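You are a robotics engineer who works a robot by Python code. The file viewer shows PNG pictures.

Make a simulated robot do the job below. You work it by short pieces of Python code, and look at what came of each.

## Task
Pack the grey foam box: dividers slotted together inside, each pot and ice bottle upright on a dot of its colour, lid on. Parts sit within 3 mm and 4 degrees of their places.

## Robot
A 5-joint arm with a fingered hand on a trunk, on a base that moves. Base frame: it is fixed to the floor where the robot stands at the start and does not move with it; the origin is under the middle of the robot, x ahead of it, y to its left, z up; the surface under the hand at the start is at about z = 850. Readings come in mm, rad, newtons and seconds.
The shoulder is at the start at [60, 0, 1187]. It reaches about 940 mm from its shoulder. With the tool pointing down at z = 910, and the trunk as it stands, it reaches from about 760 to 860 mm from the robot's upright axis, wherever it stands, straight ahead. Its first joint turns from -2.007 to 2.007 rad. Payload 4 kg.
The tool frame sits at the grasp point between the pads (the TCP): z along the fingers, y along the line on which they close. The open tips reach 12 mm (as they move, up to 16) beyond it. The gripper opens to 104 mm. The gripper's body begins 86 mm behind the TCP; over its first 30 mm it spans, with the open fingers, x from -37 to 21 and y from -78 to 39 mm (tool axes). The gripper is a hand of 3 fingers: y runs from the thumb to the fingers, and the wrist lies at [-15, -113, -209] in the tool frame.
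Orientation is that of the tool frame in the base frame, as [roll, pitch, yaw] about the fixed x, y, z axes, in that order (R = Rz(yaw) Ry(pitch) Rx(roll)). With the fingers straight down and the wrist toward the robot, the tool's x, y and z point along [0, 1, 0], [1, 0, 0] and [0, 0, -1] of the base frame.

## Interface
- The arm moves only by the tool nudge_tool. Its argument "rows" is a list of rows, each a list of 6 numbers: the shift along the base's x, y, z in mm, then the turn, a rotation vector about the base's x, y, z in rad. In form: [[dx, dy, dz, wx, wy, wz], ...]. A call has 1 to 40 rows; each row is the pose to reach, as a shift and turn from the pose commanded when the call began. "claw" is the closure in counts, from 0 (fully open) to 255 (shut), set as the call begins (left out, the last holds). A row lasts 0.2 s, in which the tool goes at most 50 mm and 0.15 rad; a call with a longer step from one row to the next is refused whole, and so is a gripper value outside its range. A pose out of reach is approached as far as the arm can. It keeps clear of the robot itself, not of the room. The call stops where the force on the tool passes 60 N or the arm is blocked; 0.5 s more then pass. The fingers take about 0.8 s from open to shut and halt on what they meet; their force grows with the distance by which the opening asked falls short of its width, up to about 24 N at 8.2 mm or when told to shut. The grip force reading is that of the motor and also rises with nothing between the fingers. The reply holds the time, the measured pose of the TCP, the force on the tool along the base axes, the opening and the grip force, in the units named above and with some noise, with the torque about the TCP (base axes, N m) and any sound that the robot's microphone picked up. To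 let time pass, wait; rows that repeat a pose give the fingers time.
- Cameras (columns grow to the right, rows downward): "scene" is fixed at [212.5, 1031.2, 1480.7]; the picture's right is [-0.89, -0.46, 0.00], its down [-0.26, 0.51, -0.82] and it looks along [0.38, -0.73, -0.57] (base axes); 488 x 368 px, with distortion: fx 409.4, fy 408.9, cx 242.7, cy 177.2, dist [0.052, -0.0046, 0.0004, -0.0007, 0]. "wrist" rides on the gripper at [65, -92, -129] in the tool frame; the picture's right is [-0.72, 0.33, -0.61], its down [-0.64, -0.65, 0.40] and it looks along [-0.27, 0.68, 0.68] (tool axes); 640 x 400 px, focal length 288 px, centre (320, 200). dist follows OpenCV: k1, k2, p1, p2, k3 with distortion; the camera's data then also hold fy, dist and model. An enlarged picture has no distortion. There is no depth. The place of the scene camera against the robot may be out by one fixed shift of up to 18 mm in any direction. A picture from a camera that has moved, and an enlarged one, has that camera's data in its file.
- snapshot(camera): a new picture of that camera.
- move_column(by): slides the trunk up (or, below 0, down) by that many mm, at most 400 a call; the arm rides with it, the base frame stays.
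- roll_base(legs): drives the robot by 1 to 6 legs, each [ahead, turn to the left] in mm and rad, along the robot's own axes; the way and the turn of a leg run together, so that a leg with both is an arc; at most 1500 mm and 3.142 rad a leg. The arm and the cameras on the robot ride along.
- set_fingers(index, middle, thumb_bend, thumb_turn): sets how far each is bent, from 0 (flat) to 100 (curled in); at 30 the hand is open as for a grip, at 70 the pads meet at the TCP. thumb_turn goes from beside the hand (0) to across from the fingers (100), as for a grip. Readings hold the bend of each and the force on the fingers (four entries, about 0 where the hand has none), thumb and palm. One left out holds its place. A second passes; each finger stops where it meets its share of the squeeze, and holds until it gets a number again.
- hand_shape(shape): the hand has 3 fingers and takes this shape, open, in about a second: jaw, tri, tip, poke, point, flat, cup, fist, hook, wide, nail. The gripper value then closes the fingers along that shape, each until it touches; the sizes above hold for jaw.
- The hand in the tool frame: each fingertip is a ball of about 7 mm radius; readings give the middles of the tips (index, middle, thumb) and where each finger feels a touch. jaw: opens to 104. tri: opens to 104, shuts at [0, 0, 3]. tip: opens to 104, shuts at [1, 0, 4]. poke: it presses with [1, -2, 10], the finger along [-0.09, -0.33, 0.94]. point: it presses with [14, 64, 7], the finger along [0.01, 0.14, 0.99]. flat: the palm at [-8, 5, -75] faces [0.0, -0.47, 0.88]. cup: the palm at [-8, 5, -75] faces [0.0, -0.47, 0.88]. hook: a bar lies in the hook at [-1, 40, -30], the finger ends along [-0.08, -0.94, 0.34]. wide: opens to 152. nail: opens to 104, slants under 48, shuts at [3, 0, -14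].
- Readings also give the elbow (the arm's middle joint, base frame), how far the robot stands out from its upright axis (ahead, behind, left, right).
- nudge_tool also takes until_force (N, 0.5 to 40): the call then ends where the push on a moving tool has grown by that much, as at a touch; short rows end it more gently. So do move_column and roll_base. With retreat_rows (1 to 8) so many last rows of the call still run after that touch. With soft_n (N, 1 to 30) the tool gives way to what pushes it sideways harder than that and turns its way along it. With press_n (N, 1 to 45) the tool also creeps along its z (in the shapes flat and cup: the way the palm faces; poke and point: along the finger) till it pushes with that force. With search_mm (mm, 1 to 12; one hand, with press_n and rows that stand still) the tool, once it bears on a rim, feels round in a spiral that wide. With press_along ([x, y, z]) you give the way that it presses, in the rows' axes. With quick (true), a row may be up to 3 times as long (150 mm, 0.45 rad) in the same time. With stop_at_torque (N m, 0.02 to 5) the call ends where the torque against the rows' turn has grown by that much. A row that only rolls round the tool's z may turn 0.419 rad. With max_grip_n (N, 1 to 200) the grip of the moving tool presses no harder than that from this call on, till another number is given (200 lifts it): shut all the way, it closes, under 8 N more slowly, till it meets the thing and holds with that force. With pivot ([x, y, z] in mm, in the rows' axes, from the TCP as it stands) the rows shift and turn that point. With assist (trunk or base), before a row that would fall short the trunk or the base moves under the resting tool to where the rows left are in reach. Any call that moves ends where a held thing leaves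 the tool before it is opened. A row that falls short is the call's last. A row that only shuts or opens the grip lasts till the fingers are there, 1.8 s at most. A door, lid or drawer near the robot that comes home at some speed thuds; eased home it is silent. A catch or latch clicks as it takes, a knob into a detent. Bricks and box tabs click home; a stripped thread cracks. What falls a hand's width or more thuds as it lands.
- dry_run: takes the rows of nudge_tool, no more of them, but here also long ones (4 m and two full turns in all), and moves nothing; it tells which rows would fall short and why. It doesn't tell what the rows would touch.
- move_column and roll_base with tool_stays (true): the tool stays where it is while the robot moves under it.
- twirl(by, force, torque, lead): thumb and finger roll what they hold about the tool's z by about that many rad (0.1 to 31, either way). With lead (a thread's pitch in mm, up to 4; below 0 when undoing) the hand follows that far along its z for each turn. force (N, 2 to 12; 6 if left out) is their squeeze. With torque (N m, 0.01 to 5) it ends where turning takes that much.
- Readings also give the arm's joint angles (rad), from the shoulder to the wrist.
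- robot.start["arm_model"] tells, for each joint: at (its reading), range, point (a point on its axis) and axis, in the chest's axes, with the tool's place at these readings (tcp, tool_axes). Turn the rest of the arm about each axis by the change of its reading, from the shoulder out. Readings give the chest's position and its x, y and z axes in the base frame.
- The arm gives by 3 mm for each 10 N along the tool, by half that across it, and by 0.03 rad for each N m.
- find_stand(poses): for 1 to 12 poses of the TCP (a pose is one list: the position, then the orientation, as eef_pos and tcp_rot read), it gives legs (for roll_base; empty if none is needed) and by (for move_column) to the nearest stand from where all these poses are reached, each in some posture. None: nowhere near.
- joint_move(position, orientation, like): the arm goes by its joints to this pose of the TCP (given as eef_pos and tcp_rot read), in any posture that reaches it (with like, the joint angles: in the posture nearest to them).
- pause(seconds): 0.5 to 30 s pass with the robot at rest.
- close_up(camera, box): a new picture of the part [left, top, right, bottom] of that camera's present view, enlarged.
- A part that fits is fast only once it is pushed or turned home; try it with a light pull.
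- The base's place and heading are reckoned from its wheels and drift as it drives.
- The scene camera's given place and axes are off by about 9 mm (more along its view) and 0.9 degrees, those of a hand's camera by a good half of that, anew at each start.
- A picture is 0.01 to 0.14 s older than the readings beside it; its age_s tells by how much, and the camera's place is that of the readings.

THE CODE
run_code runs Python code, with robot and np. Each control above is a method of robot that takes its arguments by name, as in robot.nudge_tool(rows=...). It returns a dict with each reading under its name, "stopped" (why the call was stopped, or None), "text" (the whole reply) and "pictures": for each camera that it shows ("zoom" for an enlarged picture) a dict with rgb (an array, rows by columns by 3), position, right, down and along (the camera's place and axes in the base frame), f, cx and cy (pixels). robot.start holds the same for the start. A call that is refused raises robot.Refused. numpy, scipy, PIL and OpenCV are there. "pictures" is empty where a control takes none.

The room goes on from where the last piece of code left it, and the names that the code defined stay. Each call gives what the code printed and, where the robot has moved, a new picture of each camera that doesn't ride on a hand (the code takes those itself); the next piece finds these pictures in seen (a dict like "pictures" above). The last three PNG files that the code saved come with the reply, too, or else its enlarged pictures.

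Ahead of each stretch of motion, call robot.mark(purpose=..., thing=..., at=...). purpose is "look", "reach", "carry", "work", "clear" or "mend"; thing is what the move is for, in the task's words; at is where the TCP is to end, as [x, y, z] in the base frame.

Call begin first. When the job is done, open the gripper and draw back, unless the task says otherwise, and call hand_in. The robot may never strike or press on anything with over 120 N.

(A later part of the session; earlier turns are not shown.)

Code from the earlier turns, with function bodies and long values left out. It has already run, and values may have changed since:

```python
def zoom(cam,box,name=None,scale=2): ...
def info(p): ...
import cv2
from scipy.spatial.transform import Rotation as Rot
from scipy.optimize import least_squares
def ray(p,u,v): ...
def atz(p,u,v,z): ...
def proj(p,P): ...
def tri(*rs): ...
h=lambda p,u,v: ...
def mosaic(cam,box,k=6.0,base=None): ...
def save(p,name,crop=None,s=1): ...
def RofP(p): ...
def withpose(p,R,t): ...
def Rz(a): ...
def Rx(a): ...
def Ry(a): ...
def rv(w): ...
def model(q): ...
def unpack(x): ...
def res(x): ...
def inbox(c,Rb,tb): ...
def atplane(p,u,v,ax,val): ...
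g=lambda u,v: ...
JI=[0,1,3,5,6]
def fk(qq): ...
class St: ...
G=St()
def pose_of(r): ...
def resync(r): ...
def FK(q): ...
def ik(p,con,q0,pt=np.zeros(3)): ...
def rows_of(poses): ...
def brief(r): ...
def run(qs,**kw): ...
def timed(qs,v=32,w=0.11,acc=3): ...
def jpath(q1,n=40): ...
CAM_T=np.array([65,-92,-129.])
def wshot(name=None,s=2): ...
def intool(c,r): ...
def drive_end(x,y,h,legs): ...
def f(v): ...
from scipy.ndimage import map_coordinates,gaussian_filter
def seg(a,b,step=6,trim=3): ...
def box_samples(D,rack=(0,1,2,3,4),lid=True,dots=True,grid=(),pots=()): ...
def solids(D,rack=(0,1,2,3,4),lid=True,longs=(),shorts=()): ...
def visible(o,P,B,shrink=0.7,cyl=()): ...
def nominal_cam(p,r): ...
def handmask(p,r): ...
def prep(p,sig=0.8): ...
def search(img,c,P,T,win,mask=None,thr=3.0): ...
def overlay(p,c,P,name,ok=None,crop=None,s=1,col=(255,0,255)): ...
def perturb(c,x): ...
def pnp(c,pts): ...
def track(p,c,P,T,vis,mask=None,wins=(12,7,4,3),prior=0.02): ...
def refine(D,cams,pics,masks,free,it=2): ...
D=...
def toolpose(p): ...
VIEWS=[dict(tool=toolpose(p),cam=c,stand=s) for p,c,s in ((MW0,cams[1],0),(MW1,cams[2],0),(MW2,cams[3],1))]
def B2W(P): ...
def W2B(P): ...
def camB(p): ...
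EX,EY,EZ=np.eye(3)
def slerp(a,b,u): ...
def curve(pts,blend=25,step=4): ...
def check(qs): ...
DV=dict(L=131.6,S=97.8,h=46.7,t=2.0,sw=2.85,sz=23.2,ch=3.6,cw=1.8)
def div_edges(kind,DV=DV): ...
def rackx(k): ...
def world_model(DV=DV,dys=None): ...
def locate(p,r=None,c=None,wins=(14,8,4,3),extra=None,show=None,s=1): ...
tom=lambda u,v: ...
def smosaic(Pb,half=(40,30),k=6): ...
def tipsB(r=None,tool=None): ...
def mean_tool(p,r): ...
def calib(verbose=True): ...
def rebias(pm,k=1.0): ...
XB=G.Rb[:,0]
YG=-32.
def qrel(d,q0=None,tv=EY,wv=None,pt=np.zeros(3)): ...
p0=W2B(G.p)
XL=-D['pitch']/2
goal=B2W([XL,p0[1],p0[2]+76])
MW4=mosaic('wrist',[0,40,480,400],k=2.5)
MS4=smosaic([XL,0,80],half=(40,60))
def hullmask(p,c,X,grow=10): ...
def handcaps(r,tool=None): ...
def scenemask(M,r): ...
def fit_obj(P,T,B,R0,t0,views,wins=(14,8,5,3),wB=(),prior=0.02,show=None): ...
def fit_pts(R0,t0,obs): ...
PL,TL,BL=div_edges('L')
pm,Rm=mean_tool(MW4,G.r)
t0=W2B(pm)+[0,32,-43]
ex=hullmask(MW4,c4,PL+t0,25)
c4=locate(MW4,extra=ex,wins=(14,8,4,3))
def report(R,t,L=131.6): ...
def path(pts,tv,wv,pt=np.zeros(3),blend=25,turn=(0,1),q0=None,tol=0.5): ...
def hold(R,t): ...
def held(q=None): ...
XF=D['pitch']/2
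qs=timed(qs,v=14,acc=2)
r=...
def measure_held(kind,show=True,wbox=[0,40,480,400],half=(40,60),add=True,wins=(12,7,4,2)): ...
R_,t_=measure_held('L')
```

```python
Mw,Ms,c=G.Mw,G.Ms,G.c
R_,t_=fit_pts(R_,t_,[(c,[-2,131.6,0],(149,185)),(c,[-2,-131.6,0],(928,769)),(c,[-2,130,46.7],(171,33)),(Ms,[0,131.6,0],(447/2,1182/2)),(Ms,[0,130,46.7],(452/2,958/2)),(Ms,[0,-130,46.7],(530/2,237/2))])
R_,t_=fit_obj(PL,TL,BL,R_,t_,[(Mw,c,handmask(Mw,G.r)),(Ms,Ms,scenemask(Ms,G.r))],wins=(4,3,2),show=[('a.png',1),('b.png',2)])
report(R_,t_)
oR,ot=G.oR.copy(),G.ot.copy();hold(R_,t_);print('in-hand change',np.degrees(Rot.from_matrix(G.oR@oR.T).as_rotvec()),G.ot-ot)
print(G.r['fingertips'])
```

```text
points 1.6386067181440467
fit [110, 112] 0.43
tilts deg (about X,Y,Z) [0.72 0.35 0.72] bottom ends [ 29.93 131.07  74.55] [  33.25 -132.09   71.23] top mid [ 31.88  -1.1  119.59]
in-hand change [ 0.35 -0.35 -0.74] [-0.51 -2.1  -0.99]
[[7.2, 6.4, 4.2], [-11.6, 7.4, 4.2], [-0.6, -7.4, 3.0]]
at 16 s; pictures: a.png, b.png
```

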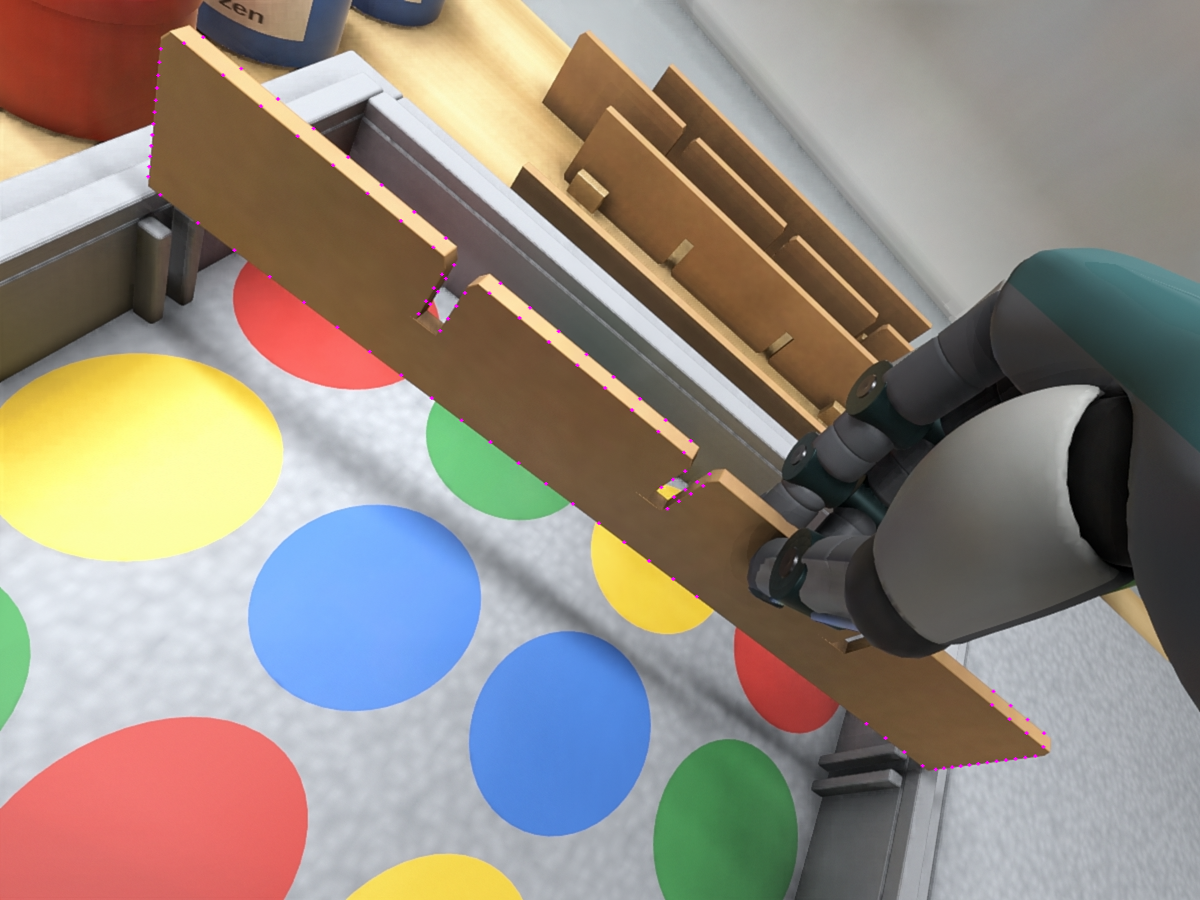

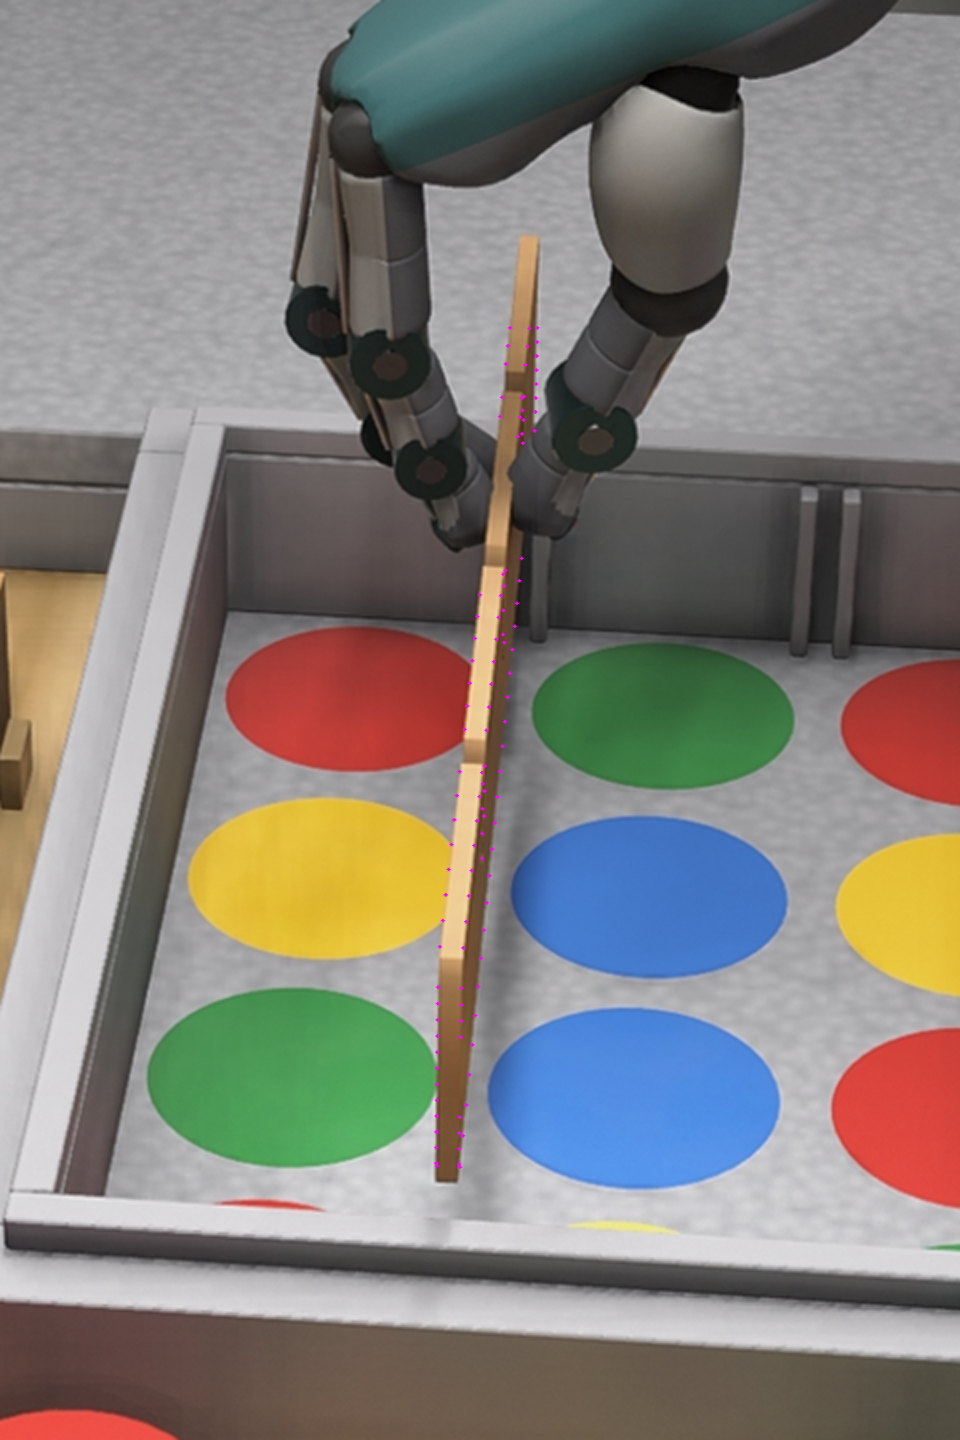

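```python
def edge_score(p,c,P,T,vis):
    if 'gx' not in p:
        g=gaussian_filter(p['rgb'].astype(np.float32),(1.6,1.6,0));p['gy'],p['gx']=np.gradient(g,axis=(0,1))
    uv=proj(c,P[vis]);t=proj(c,P[vis]+T[vis]*.5)-uv;t/=np.linalg.norm(t,axis=1,keepdims=True)+1e-9
    u=np.clip(uv[:,0].round().astype(int),0,p['gx'].shape[1]-1);v=np.clip(uv[:,1].round().astype(int),0,p['gx'].shape[0]-1)
    return np.minimum(np.linalg.norm(-t[:,1:]*p['gx'][v,u]+t[:,:1]*p['gy'][v,u],axis=1),10).sum()
def coarse(P,T,B,R0,t0,views,piv,rng=(3,3,6,1.5,1.5,1.5),n=1500,seed=0):
    rs_=np.random.default_rng(seed);vs=[]
    for p,c,m in views:
        X=P@R0.T+t0;uv=proj(c,X).round().astype(int);ins=(uv[:,0]>0)&(uv[:,0]<m.shape[1])&(uv[:,1]>0)&(uv[:,1]<m.shape[0])
        vis=visible(R0.T@(c['position']-t0),P,B,shrink=.25)&ins;vis[vis]&=~m[uv[vis,1],uv[vis,0]];vs.append(vis)
    def pose(x):
        dR=R0@rv(np.radians([x[0],x[2],x[1]]))@R0.T;return dR@R0,piv+dR@(t0-piv)+x[3:]
    def sc(x):
        R,t=pose(x);return sum(edge_score(p,c,P@R.T+t,T@R.T,v) for (p,c,m),v in zip(views,vs))
    mu=np.zeros(6);sd=np.array(rng,float)/1.5
    for it in range(7):
        X=mu+sd*rs_.standard_normal((n if it==0 else 350,6));X[0]=mu;S=np.array([sc(x) for x in X]);el=X[np.argsort(-S)[:20]];mu=el[:5].mean(0) if it>2 else el[0];sd=el.std(0)*.9+0.03
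    return pose(mu)
def measure_held(kind,show=True,wbox=[0,40,480,400],half=(40,60),add=True,rng=(2,2,3,1,1,1),loc_wins=(12,7,4,3)):
    P,T,B=div_edges(kind);R0,t0=held()
    Mw=mosaic('wrist',wbox,k=2.5);Ms=smosaic(t0+[0,0,10],half=half)
    c=camB(Mw);c=locate(Mw,extra=hullmask(Mw,c,P@R0.T+t0,18),wins=loc_wins)
    if add: VIEWS.append(dict(tool=mean_tool(Mw,G.r),cam=c,stand=G.stand))
    if getattr(G,'ocam',None) is not None: R0=RofP(c)@G.ocam[0];t0=c['position']+RofP(c)@G.ocam[1]
    views=[(Mw,c,handmask(Mw,G.r)),(Ms,Ms,scenemask(Ms,G.r))]
    R0,t0=coarse(P,T,B,R0,t0,views,tipsB().mean(0),rng)
    R,t=fit_obj(P,T,B,R0,t0,views,wins=(4,3,2),wB=world_model()[2],show=[('a.png',1),('b.png',1.5)] if show else None)
    G.ocam=(RofP(c).T@R,RofP(c).T@(t-c['position']));G.Mw,G.Ms,G.c=Mw,Ms,c
    report(R,t,DV[kind]);oR,ot=G.oR.copy(),G.ot.copy();hold(R,t);print('change against plan',np.degrees(Rot.from_matrix(G.oR@oR.T).as_rotvec()),G.ot-ot);return R,t
G.ocam=(RofP(c).T@R_,RofP(c).T@(t_-c['position']))
qs=path([B2W([XF,0,70]),B2W([XF,0,62.5])],G.oR[:,0],G.Rb[:,0],pt=G.ot,blend=1.5,turn=(0,.35));report(*held(qs[-1]))
qs=timed(qs,v=4,acc=1)
r=run(qs,until_force=2.0)
R_,t_=measure_held('L')
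```

```text
tilts deg (about X,Y,Z) [1.27 0.   0.  ] bottom ends [ 33.72 131.57  65.42] [  33.73 -131.57   59.58] top mid [ 33.73  -1.04 109.19]
t 17.6 stopped None | pos [560.6, 280.1, 966.4] cmd [560.7 280.6 966.9] | F [-0.1, 0.0, -1.1] T [0.01, 0.02, 0.02] | open 0.7 grip 15.6 [9.0, 5.0, 0.0, 0.1, 13.9, 0.1] | q [0.101, 0.316, 0.0, 2.534, 0.0, -0.407, 0.012] {'touch': [[5.8, 1.6, 3.9], [-11.0, 1.3, 3.0], [0.2, -2.5, 2.4]], "joints allow a turn about the tool's z of": [0.0, 0.0]}
locate (546, 0.28) [-72.84  39.1  238.13]
fit [110, 110] 0.45
tilts deg (about X,Y,Z) [1.22 0.   0.24] bottom ends [ 32.69 132.25  64.86] [  33.79 -130.89   59.24] top mid [ 33.24  -0.32 108.74]
change against plan [ 0.   -0.04 -0.24] [ 0.67 -0.52  0.43]
at 18 s; pictures: scene, a.png, b.png
```

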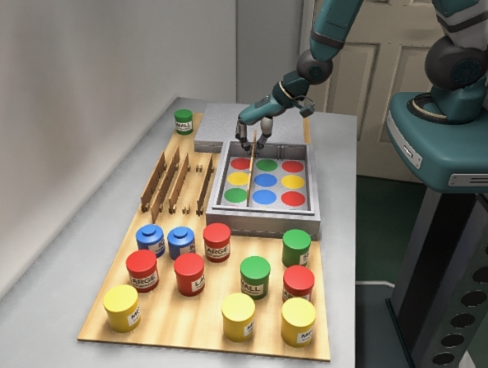

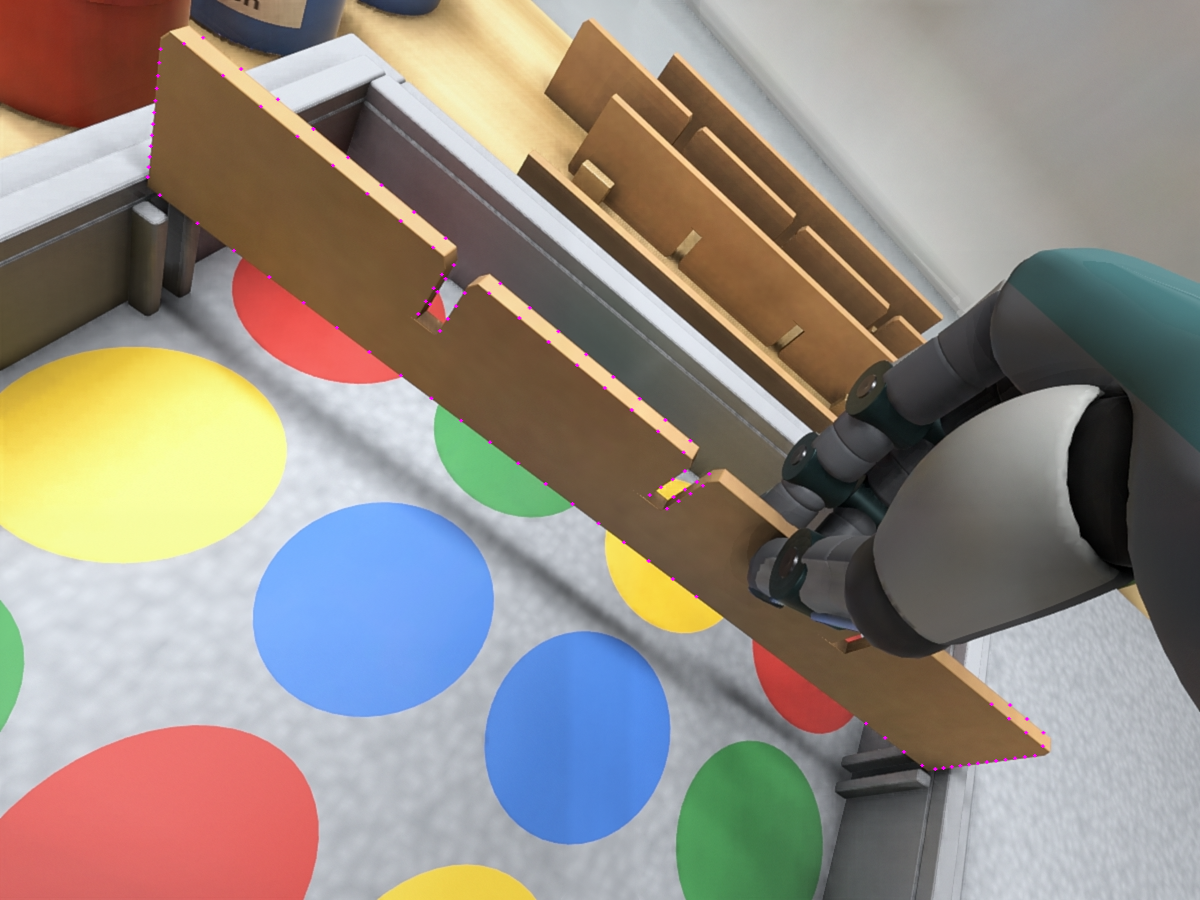

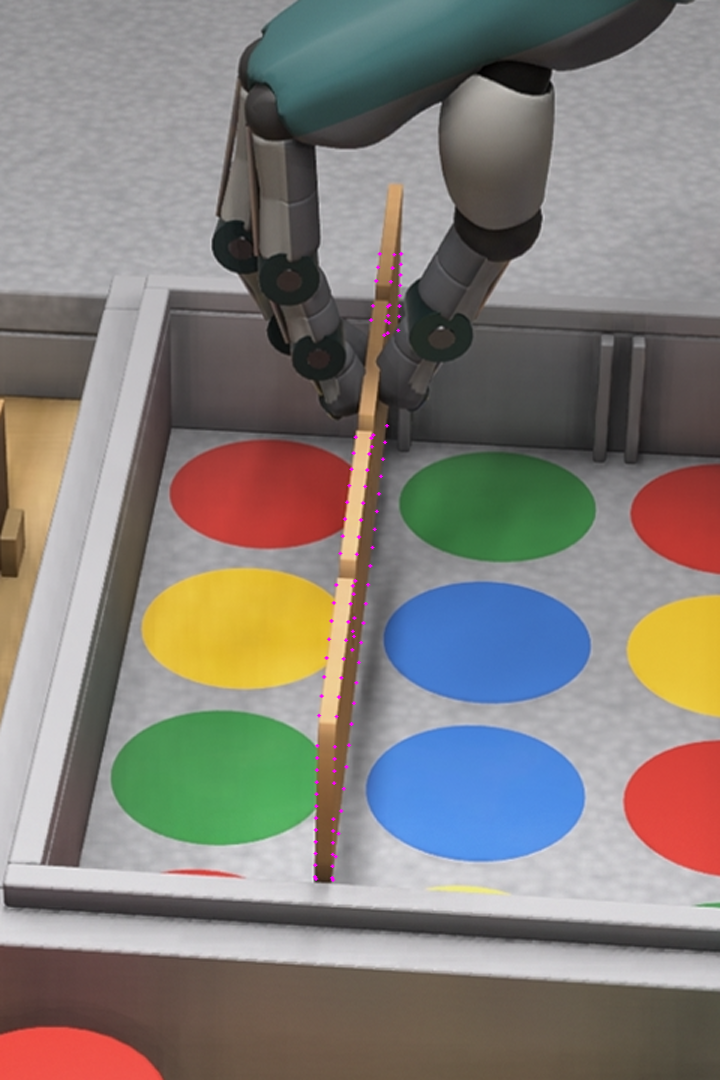

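```python
qs=path([B2W([XF,0.1,59.5]),B2W([XF,0,50])],G.oR[:,0],G.Rb[:,0],pt=G.ot,blend=1,turn=(0,.25));report(*held(qs[-1]))
qs=timed(qs,v=3,acc=1)
r=run(qs,until_force=2.5)
R_,t_=measure_held('L')
```

```text
tilts deg (about X,Y,Z) [1.32 0.   0.  ] bottom ends [ 33.72 131.56  53.04] [  33.72 -131.56   46.96] top mid [33.72 -1.08 96.69]
t 18.9 stopped None | pos [561.1, 280.1, 952.6] cmd [561.3 280.  954.7] | F [-0.9, 0.2, -0.1] T [0.02, 0.02, 0.01] | open 0.7 grip 16.3 [8.9, 5.0, 0.0, 0.1, 13.9, 0.0] | q [0.101, 0.365, 0.0, 2.529, 0.0, -0.45, 0.012] {'touch': [[5.6, 1.6, 3.6], [-10.7, 2.5, 2.9], [0.2, -2.6, 3.4]], "joints allow a turn about the tool's z of": [0.0, 0.0]}
locate (517, 0.33) [-72.08  38.85 224.96]
fit [109, 99] 0.4
tilts deg (about X,Y,Z) [1.19 0.16 0.09] bottom ends [ 33.75 131.93  51.56] [  34.15 -131.21   46.07] top mid [34.09 -0.62 95.5 ]
change against plan [ 0.16 -0.13 -0.1 ] [0.35 0.16 1.21]
at 19 s; pictures: scene, a.png, b.png
```

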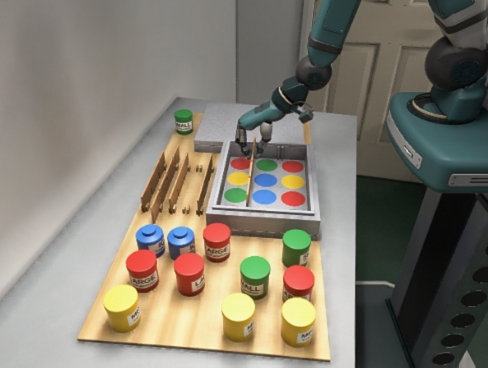

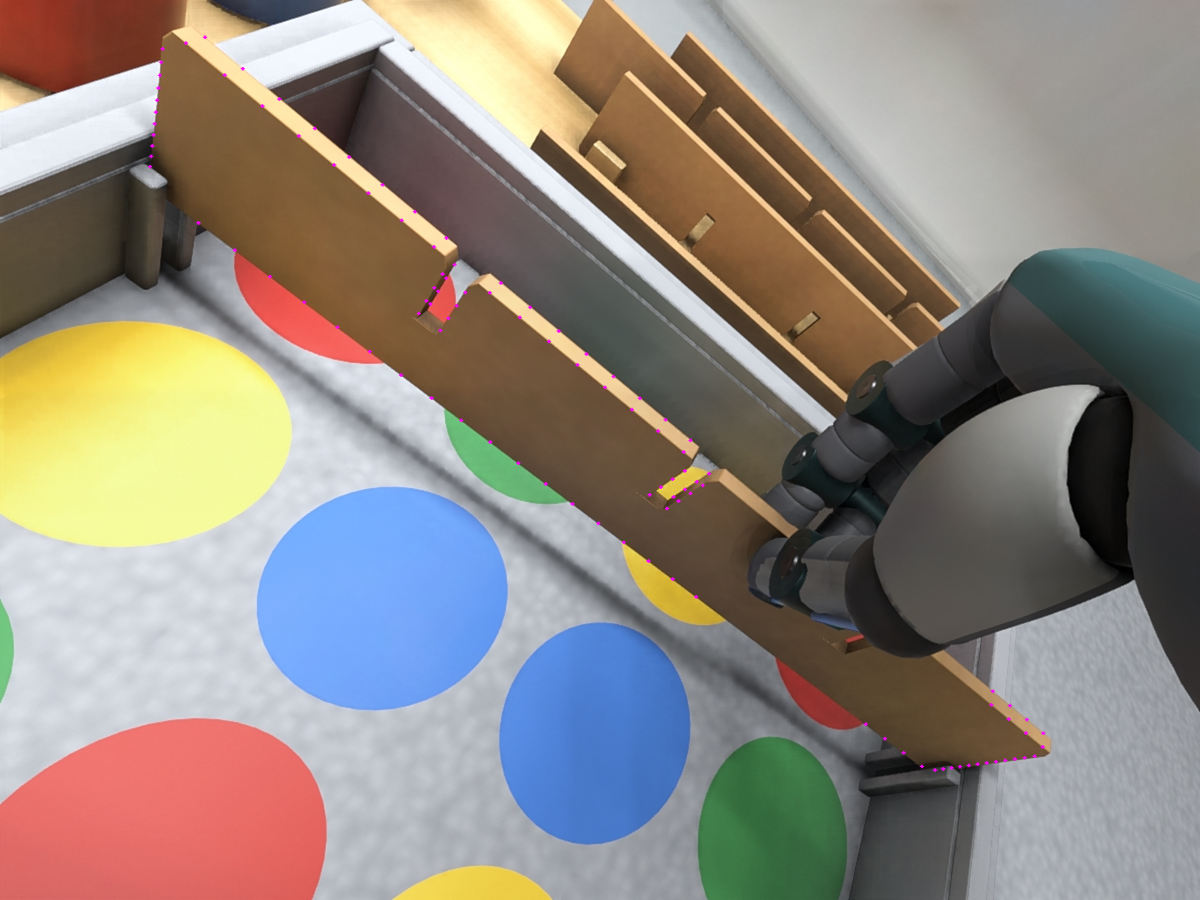

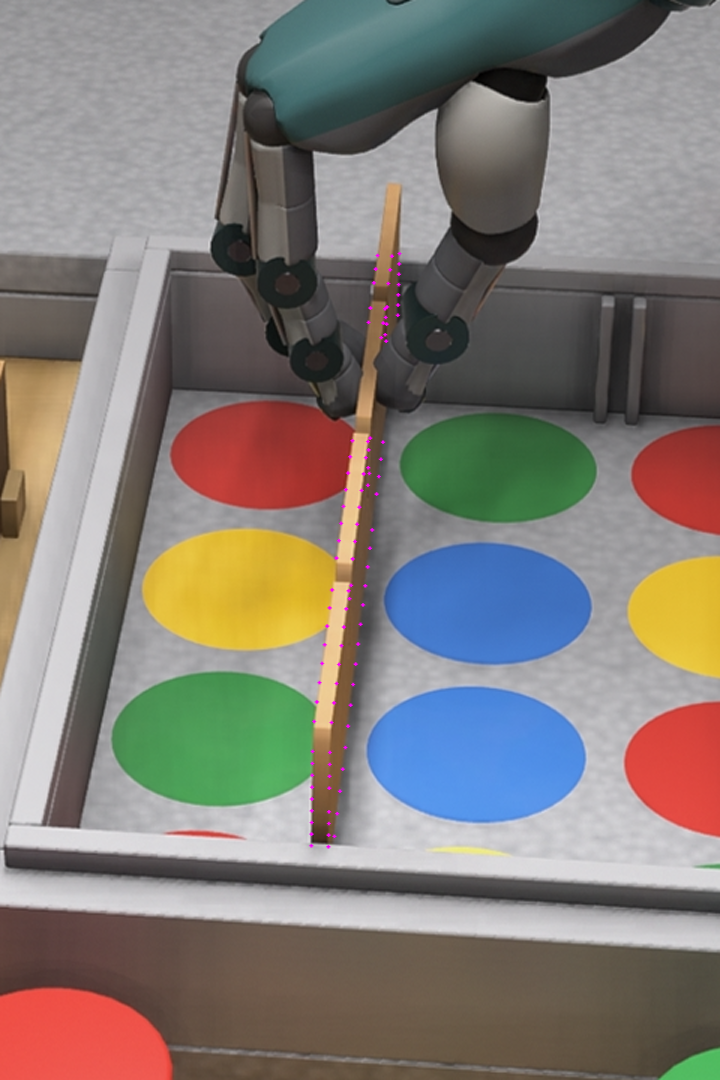

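```python
def q_from(r):
    p,R=pose_of(r);qm=np.array(r['joint angles'],float)
    def f(x):
        q=np.zeros(7);q[JI]=x;P,RR=FK(q);return np.r_[(P-p)/0.5,Rot.from_matrix(RR@R.T).as_rotvec()/0.002,(x-qm[JI])/0.003]
    q=np.zeros(7);q[JI]=least_squares(f,qm[JI]).x;return q
def stopsync(r):
    G.r=r;G.q=q_from(r);G.p,G.R=FK(G.q)
def run(qs,quiet=False,**kw):
    poses=[FK(q) for q in qs];rows=rows_of(poses)
    r=robot.nudge_tool(rows=rows,**kw);G.r=r;G.log.append(r)
    if r['stopped'] or 'short' in r['text']: print('TEXT',r['text'][:300].replace('\n',' | '));stopsync(r)
    else:
        G.p,G.R=poses[-1];G.q=qs[-1].copy()
    dz=r['chest position'][2]-G.Cp[2]
    if abs(dz)>4:
        print('trunk moved',r['chest position'],G.Cp);G.Cp[2]+=dz;G.q=ik(G.p,[([0,0,1],G.R[:,2]),([0,1,0],G.R[:,1])],np.array(r['joint angles']))[0]
    if not quiet: brief(r)
    return r
qs=timed(path([B2W([XF,0.2,17.2])],G.oR[:,0],G.Rb[:,0],pt=G.ot,turn=(0,.25)),v=5,acc=2)
r=run(qs,until_force=7)
R_,t_=measure_held('L',show=False,add=False);save(G.Mw,'a.png')
```

```text
t 20.9 stopped None | pos [561.0, 279.5, 922.3] cmd [561.  279.7 923. ] | F [-0.4, -0.9, 2.7] T [-0.05, -0.01, 0.02] | open 1.7 grip 16.1 [9.7, 5.8, 0.0, 0.0, 15.8, 0.1] | q [0.103, 0.482, 0.0, 2.513, 0.0, -0.552, 0.016] {'touch': [[4.8, 0.5, 4.0], [-10.9, 1.5, 3.3], [-0.2, -1.7, 3.9]], "joints allow a turn about the tool's z of": [0.0, 0.0]}
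locate (454, 0.39) [-72.21  38.89 194.18]
fit [106, 80] 0.29
tilts deg (about X,Y,Z) [ 0.06  0.37 -0.42] bottom ends [ 34.48 130.44  18.19] [  32.54 -132.76   17.92] top mid [33.81 -1.21 64.75]
change against plan [ 0.35 -1.21  0.36] [-1.36 -0.14 -0.88]
at 21 s; pictures: scene, a.png
```

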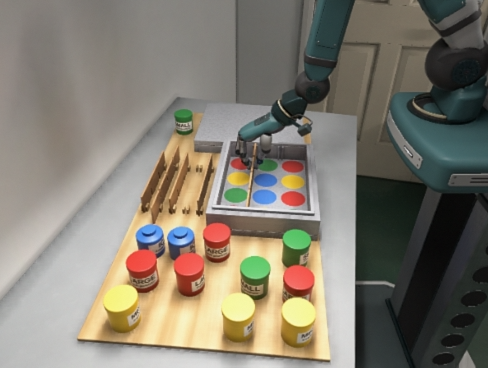

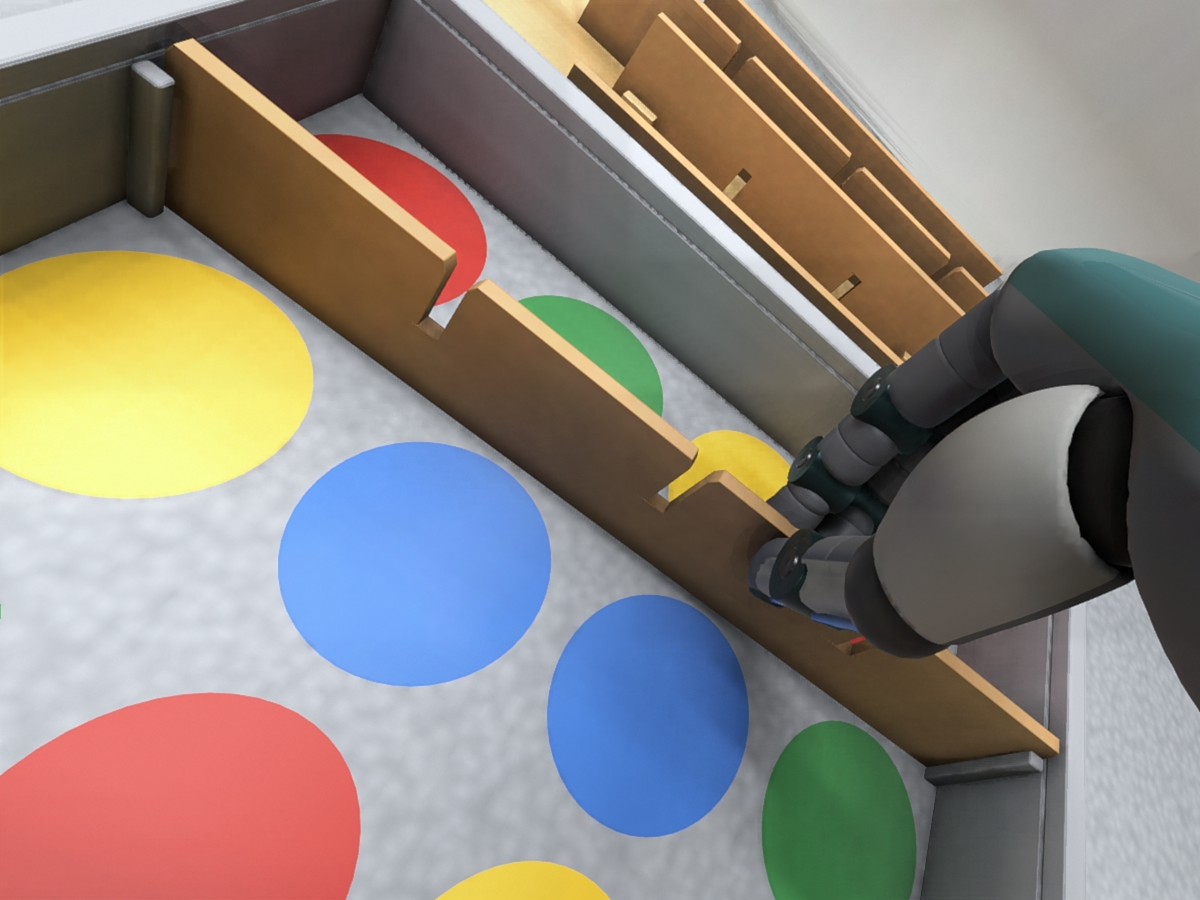

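```python
calib()
Cp0=G.Cp.copy()
for up in (100,130,160,190,220):
    G.Cp=Cp0+[0,0,up]
    out=[]
    for z in (84,72,18):
        q,e,ea=ik(B2W([XL,0,z]),[(G.oR[:,0],G.Rb[:,0])],G.q,G.ot);out.append((round(e,1),round(q[3],3)))
    print(up,out,q)
G.Cp=Cp0
```

```text
tip [-0.66  0.98]
tip [-0.48 -0.34]
tip [-0.29  0.  ]
scene [ 0.2  -0.45  0.79]
scene [ 2.    0.58 -0.1 ]
scene [ 0.03 -0.32  0.52]
1 [ 1.47 -0.17  0.56] [ 0.84  2.01 -0.41]
1 [-0.3  -0.45 -1.33] [ 0.73 -2.21  1.45]
1 [-0.07  0.3   0.54] [-0.22 -0.31 -0.1 ]
1 [0.49 0.03 0.01] [-0.98  0.33 -1.45]
1 [-0.29  0.18 -0.41] [0.75 1.39 0.34]
1 [0.32 0.34 0.04] [-0.03  0.84 -0.07]
mount [ 0.3  -0.08 -0.22] [ 6.75 -7.46 -9.85] scale 1.0048 z 860.96 stands [[517.01 297.56]
 [517.04 297.55]] [22.03 22.03]
100 [(np.float64(27.2), np.float64(2.566)), (np.float64(24.3), np.float64(2.566)), (np.float64(2.8), np.float64(2.566))] [ 0.1   0.89  0.    2.57  0.   -1.02  0.01]
130 [(np.float64(18.7), np.float64(2.566)), (np.float64(14.2), np.float64(2.566)), (np.float64(0.0), np.float64(2.515))] [ 0.1   1.01  0.    2.52  0.   -1.09  0.01]
160 [(np.float64(6.1), np.float64(2.566)), (np.float64(0.0), np.float64(2.565)), (np.float64(0.0), np.float64(2.448))] [ 0.1   1.12  0.    2.45  0.   -1.13  0.01]
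190 [(np.float64(0.0), np.float64(2.528)), (np.float64(0.0), np.float64(2.503)), (np.float64(0.0), np.float64(2.376))] [ 0.1   1.22  0.    2.38  0.   -1.16  0.01]
220 [(np.float64(0.0), np.float64(2.463)), (np.float64(0.0), np.float64(2.435)), (np.float64(0.0), np.float64(2.298))] [ 0.1   1.32  0.    2.3   0.   -1.18  0.01]
at 21 s; pictures: none, as the robot has not moved
```

```python
def column(by,**kw):
    r=robot.move_column(by=by,**kw);G.r=r;G.log.append(r)
    G.Cp=G.Cp+[0,0,by]
    if kw.get('tool_stays'): G.q=ik(G.p,[([0,0,1],G.R[:,2]),([0,1,0],G.R[:,1])],np.array(r['joint angles']))[0]
    else: G.p=G.p+[0,0,by]
    if r['stopped']: print('STOPPED',r['stopped'])
    brief(r);return r
robot.mark(purpose='clear',thing='first long divider',at=list(map(float,G.p+[0,0,80])))
r=run([G.q]*2,claw=232);print(r['fingertips'])
r=column(80)
G.longs=[XF];G.ocam=None
n3=Ry(np.radians(3))@EX   # plate normal in the tool: y turned so that z leans outward
NT=np.array([0,np.cos(np.radians(3)),np.sin(np.radians(3))])
g3=[rackx(3)-0.7,YG,45.3]
robot.mark(purpose='reach',thing='second long divider',at=list(map(float,B2W(g3))))
qs=path([B2W([g3[0],YG,115]),B2W(g3)],NT,G.Rb[:,0],blend=42,turn=(0,.5));print(G.Rb.T@FK(qs[-1])[1])
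qs=timed(qs,v=26,acc=4)
if check(qs): r=run(qs)
print(tipsB(),rackx(3))
M=smosaic(tipsB().mean(0));overlay(M,M,tipsB(),'a.png',s=2)
```

```text
t 22.2 stopped None | pos [560.6, 279.0, 921.3] cmd [561.  279.7 923. ] | F [-0.3, -0.2, -0.1] T [0.01, -0.01, 0.03] | open 9.2 grip 0.1 [0.0, 0.0, 0.0, 0.0, 0.0, 0.0] | q [0.103, 0.485, 0.0, 2.513, 0.0, -0.553, 0.016] {'mean force': [-0.07, -0.11, 1.28], "joints allow a turn about the tool's z of": [0.0, 0.0]}
[[6.1, 11.1, 4.3], [-11.1, 10.6, 3.4], [0.5, -11.7, 3.7]]
t 23.7 stopped None | pos [561.2, 279.8, 1001.1] cmd [ 561.   279.7 1003. ] | F [0.3, 0.1, -0.1] T [0.0, 0.0, -0.02] | open 9.7 grip 0.1 [0.0, 0.0, 0.0, 0.0, 0.0, 0.0] | q [0.103, 0.487, 0.0, 2.513, 0.0, -0.555, 0.016] {}
[[-0.    1.    0.05]
 [ 1.    0.   -0.  ]
 [-0.    0.05 -1.  ]]
14 rows: every row is in reach
t 26.9 stopped None | pos [753.3, 357.4, 905.5] cmd [753.2 358.4 906.5] | F [-0.7, 0.1, 0.7] T [0.0, 0.0, -0.03] | open 9.7 grip 0.0 [0.0, 0.0, 0.0, 0.0, 0.0, 0.1] | q [0.101, 1.011, 0.0, 1.707, 0.0, -0.271, 0.0] {"joints allow a turn about the tool's z of": [0.0, 0.0]}
[[251.55 -26.92  40.59]
 [252.69 -43.34  41.56]
 [228.85 -32.49  40.07]] 241.27716281232563
at 27 s; pictures: scene, a.png
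```

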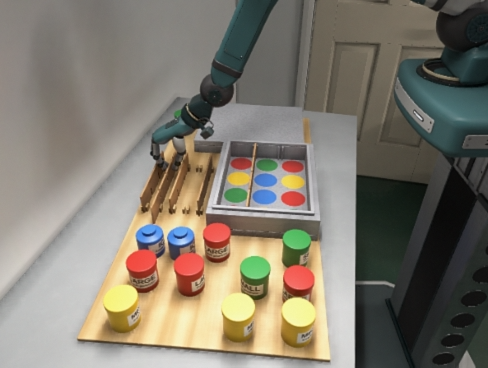

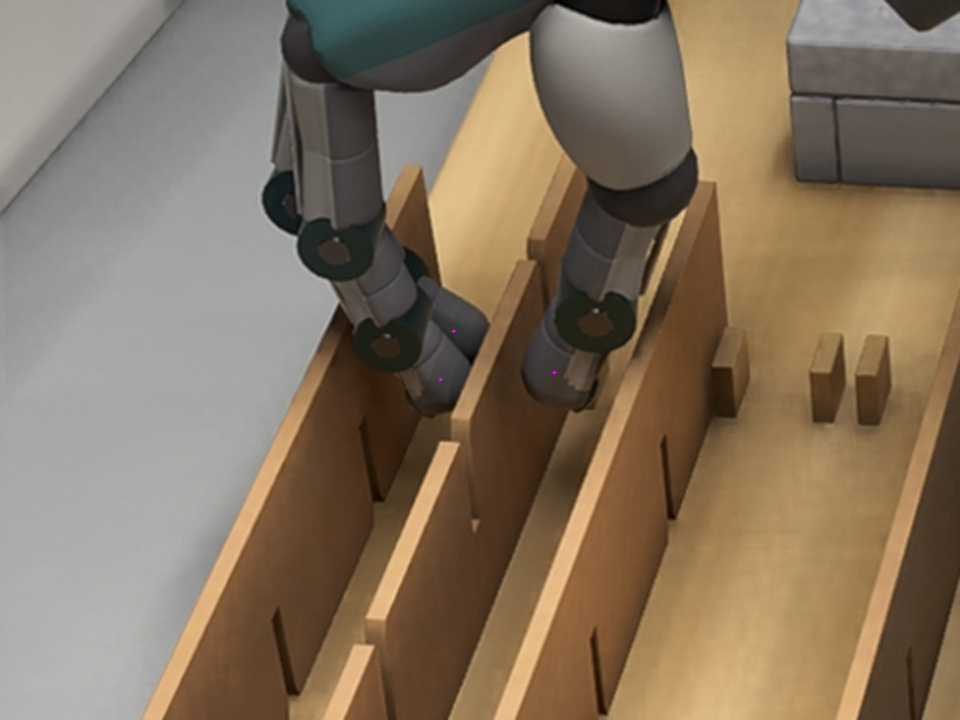

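```python
r=run([qrel([0.5,0,-0.7])]*3,claw=255,max_grip_n=16)
hold(np.eye(3),np.array([rackx(3),-0.5,0]))
G.rack=[0,2,4]
robot.mark(purpose='carry',thing='second long divider',at=list(map(float,B2W([XL,YG,62]))))
r=column(110)
qs=timed(path([B2W([XL+40,0,84]),B2W([XL,0,73.5])],G.oR[:,0],G.Rb[:,0],pt=G.ot,blend=40),v=28,acc=4)
if check(qs): r=run(qs)
G.ocam=None
R_,t_=measure_held('L',rng=(2,2,4,2,2,2))
```

```text
t 28.1 stopped None | pos [752.9, 356.9, 903.6] cmd [753.7 358.6 905.8] | F [0.9, -0.5, 0.1] T [0.02, -0.03, -0.03] | open 1.1 grip 16.1 [11.4, 3.7, 0.0, 0.0, 14.6, 0.0] | q [0.099, 1.012, 0.0, 1.705, 0.0, -0.272, 0.0] {'mean force': [0.32, -0.45, 0.7], 'touch': [[7.3, 2.3, 4.1], [-11.3, 2.1, 2.6], [-0.3, -2.2, 3.4]], "joints allow a turn about the tool's z of": [0.0, 0.0]}
t 30.1 stopped None | pos [752.9, 357.0, 1012.1] cmd [ 753.7  358.6 1015.8] | F [0.1, -0.5, -0.6] T [0.0, 0.01, -0.02] | open 1.1 grip 15.8 [10.1, 4.9, 0.1, 0.0, 14.9, 0.1] | q [0.099, 1.016, 0.0, 1.703, 0.0, -0.274, 0.0] {'touch': [[7.1, 1.8, 3.9], [-11.0, 2.2, 2.9], [0.3, -3.5, 2.8]]}
13 rows: every row is in reach
t 33.0 stopped None | pos [496.6, 254.6, 977.2] cmd [497.3 255.4 979.6] | F [-0.4, 0.5, -0.2] T [0.01, -0.01, -0.01] | open 1.2 grip 16.1 [9.7, 5.1, 0.0, 0.1, 14.9, 0.1] | q [0.098, 1.016, 0.0, 2.506, 0.0, -1.077, 0.002] {'touch': [[6.4, 1.1, 2.4], [-10.9, 1.3, 3.0], [-0.5, -3.4, 3.0]], "joints allow a turn about the tool's z of": [0.0, 0.0]}
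locate (593, 0.45) [-140.86   39.82  249.25]
fit [109, 101] 0.38
tilts deg (about X,Y,Z) [-0.38  0.63  3.16] bottom ends [-43.61 131.75  72.86] [ -29.09 -131.04   74.52] top mid [-35.85   0.68 120.38]
change against plan [ 0.63 -0.27 -3.18] [ 0.36 -2.63 -0.32]
at 33 s; pictures: scene, a.png, b.png
```

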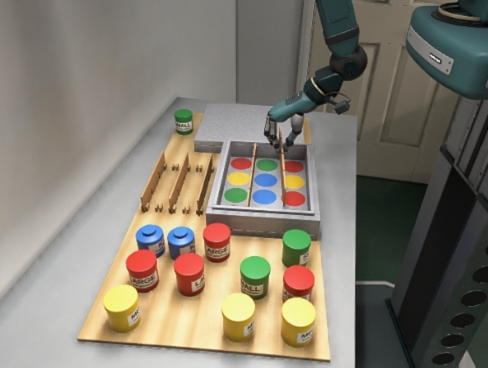

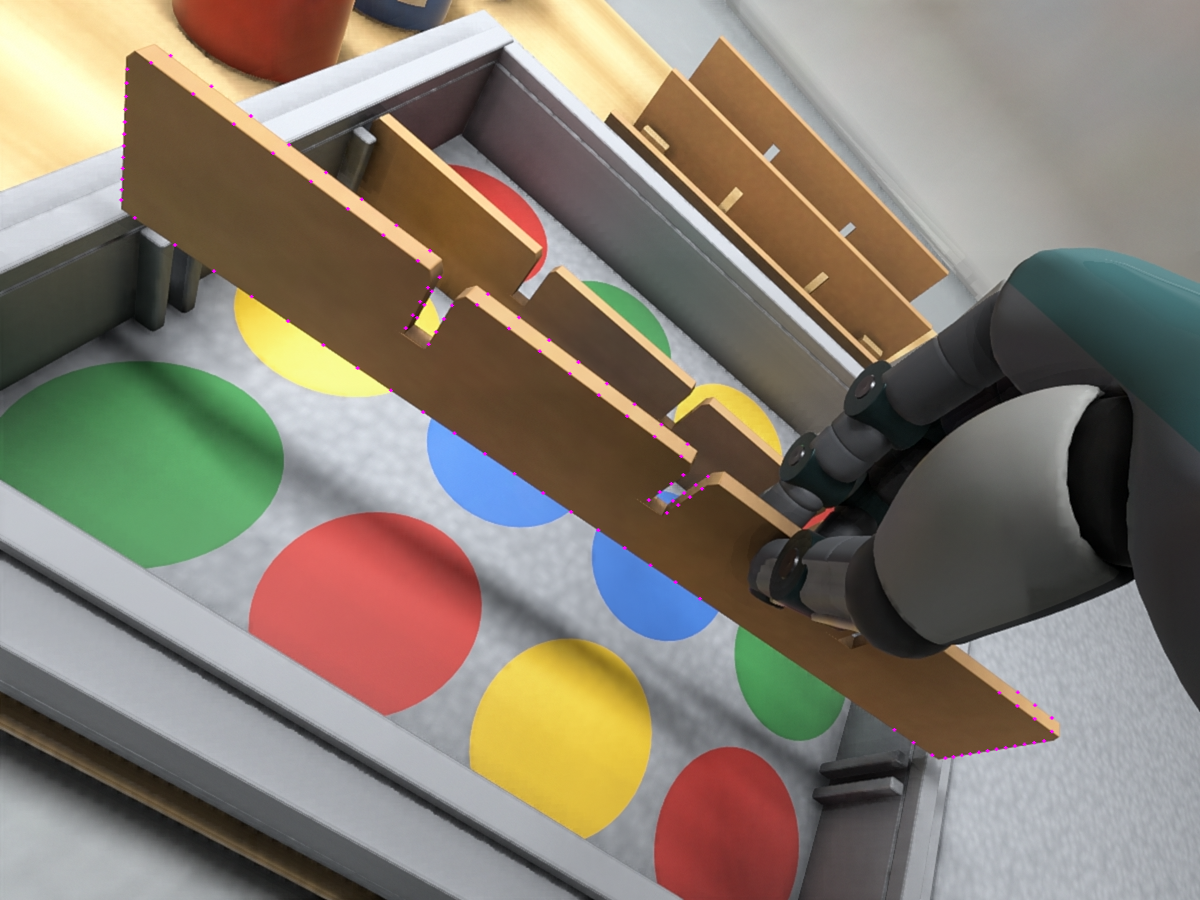

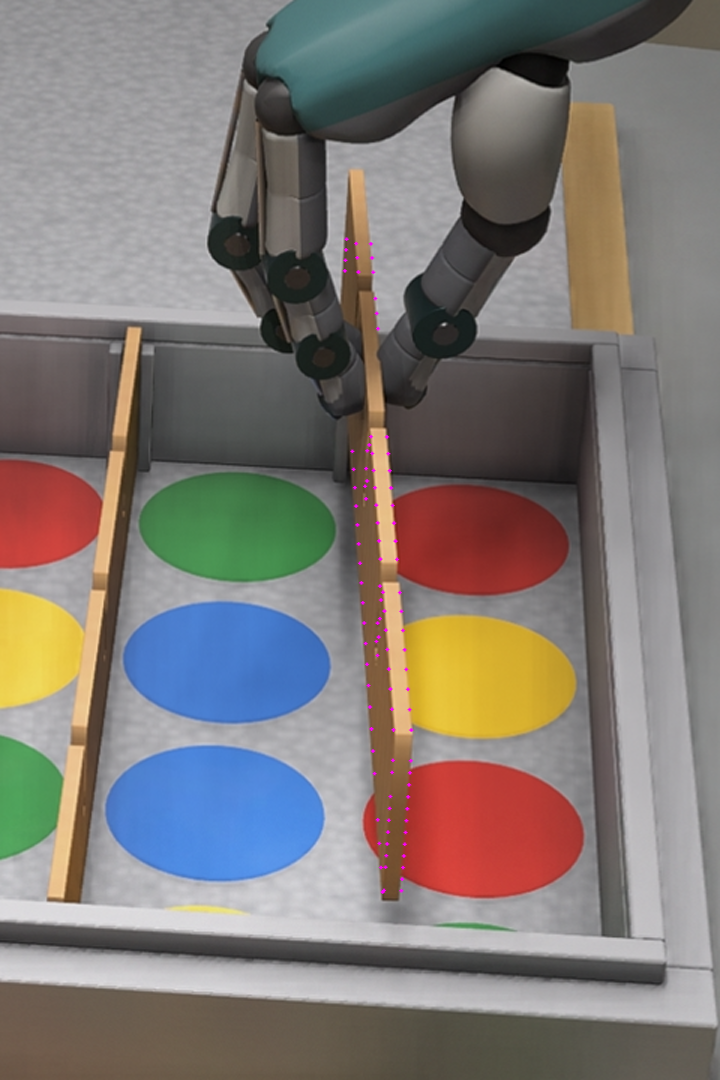

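```python
qs=path([B2W([XL,0.0,74.5]),B2W([XL,0,65.3])],G.oR[:,0],G.Rb[:,0],pt=G.ot,blend=1,turn=(0,.25));report(*held(qs[-1]))
qs=timed(qs,v=4,w=0.03,acc=1)
r=run(qs,until_force=2.5)
R_,t_=measure_held('L')
```

```text
tilts deg (about X,Y,Z) [1.72 0.   0.  ] bottom ends [-33.72 131.54  69.26] [ -33.72 -131.54   61.34] top mid [-33.72  -1.4  111.98]
t 34.4 stopped None | pos [498.2, 254.0, 967.9] cmd [498.4 253.6 970. ] | F [-0.8, -0.2, -0.4] T [0.0, 0.02, -0.02] | open 1.2 grip 15.9 [9.8, 5.1, 0.1, 0.0, 14.8, 0.1] | q [0.11, 1.063, 0.0, 2.485, 0.0, -1.114, 0.056] {'touch': [[7.7, 0.7, 3.3], [-11.2, 2.1, 2.4], [-0.5, -2.9, 3.0]], "joints allow a turn about the tool's z of": [0.0, 0.0]}
locate (591, 0.45) [-137.8    38.57  240.57]
fit [110, 107] 0.28
tilts deg (about X,Y,Z) [ 1.75 -0.4   0.32] bottom ends [-34.33 131.33  69.26] [ -32.81 -131.75   61.23] top mid [-33.89  -1.64 111.92]
change against plan [-0.39  0.07 -0.33] [-0.2   0.16  0.06]
at 34 s; pictures: scene, a.png, b.png
```

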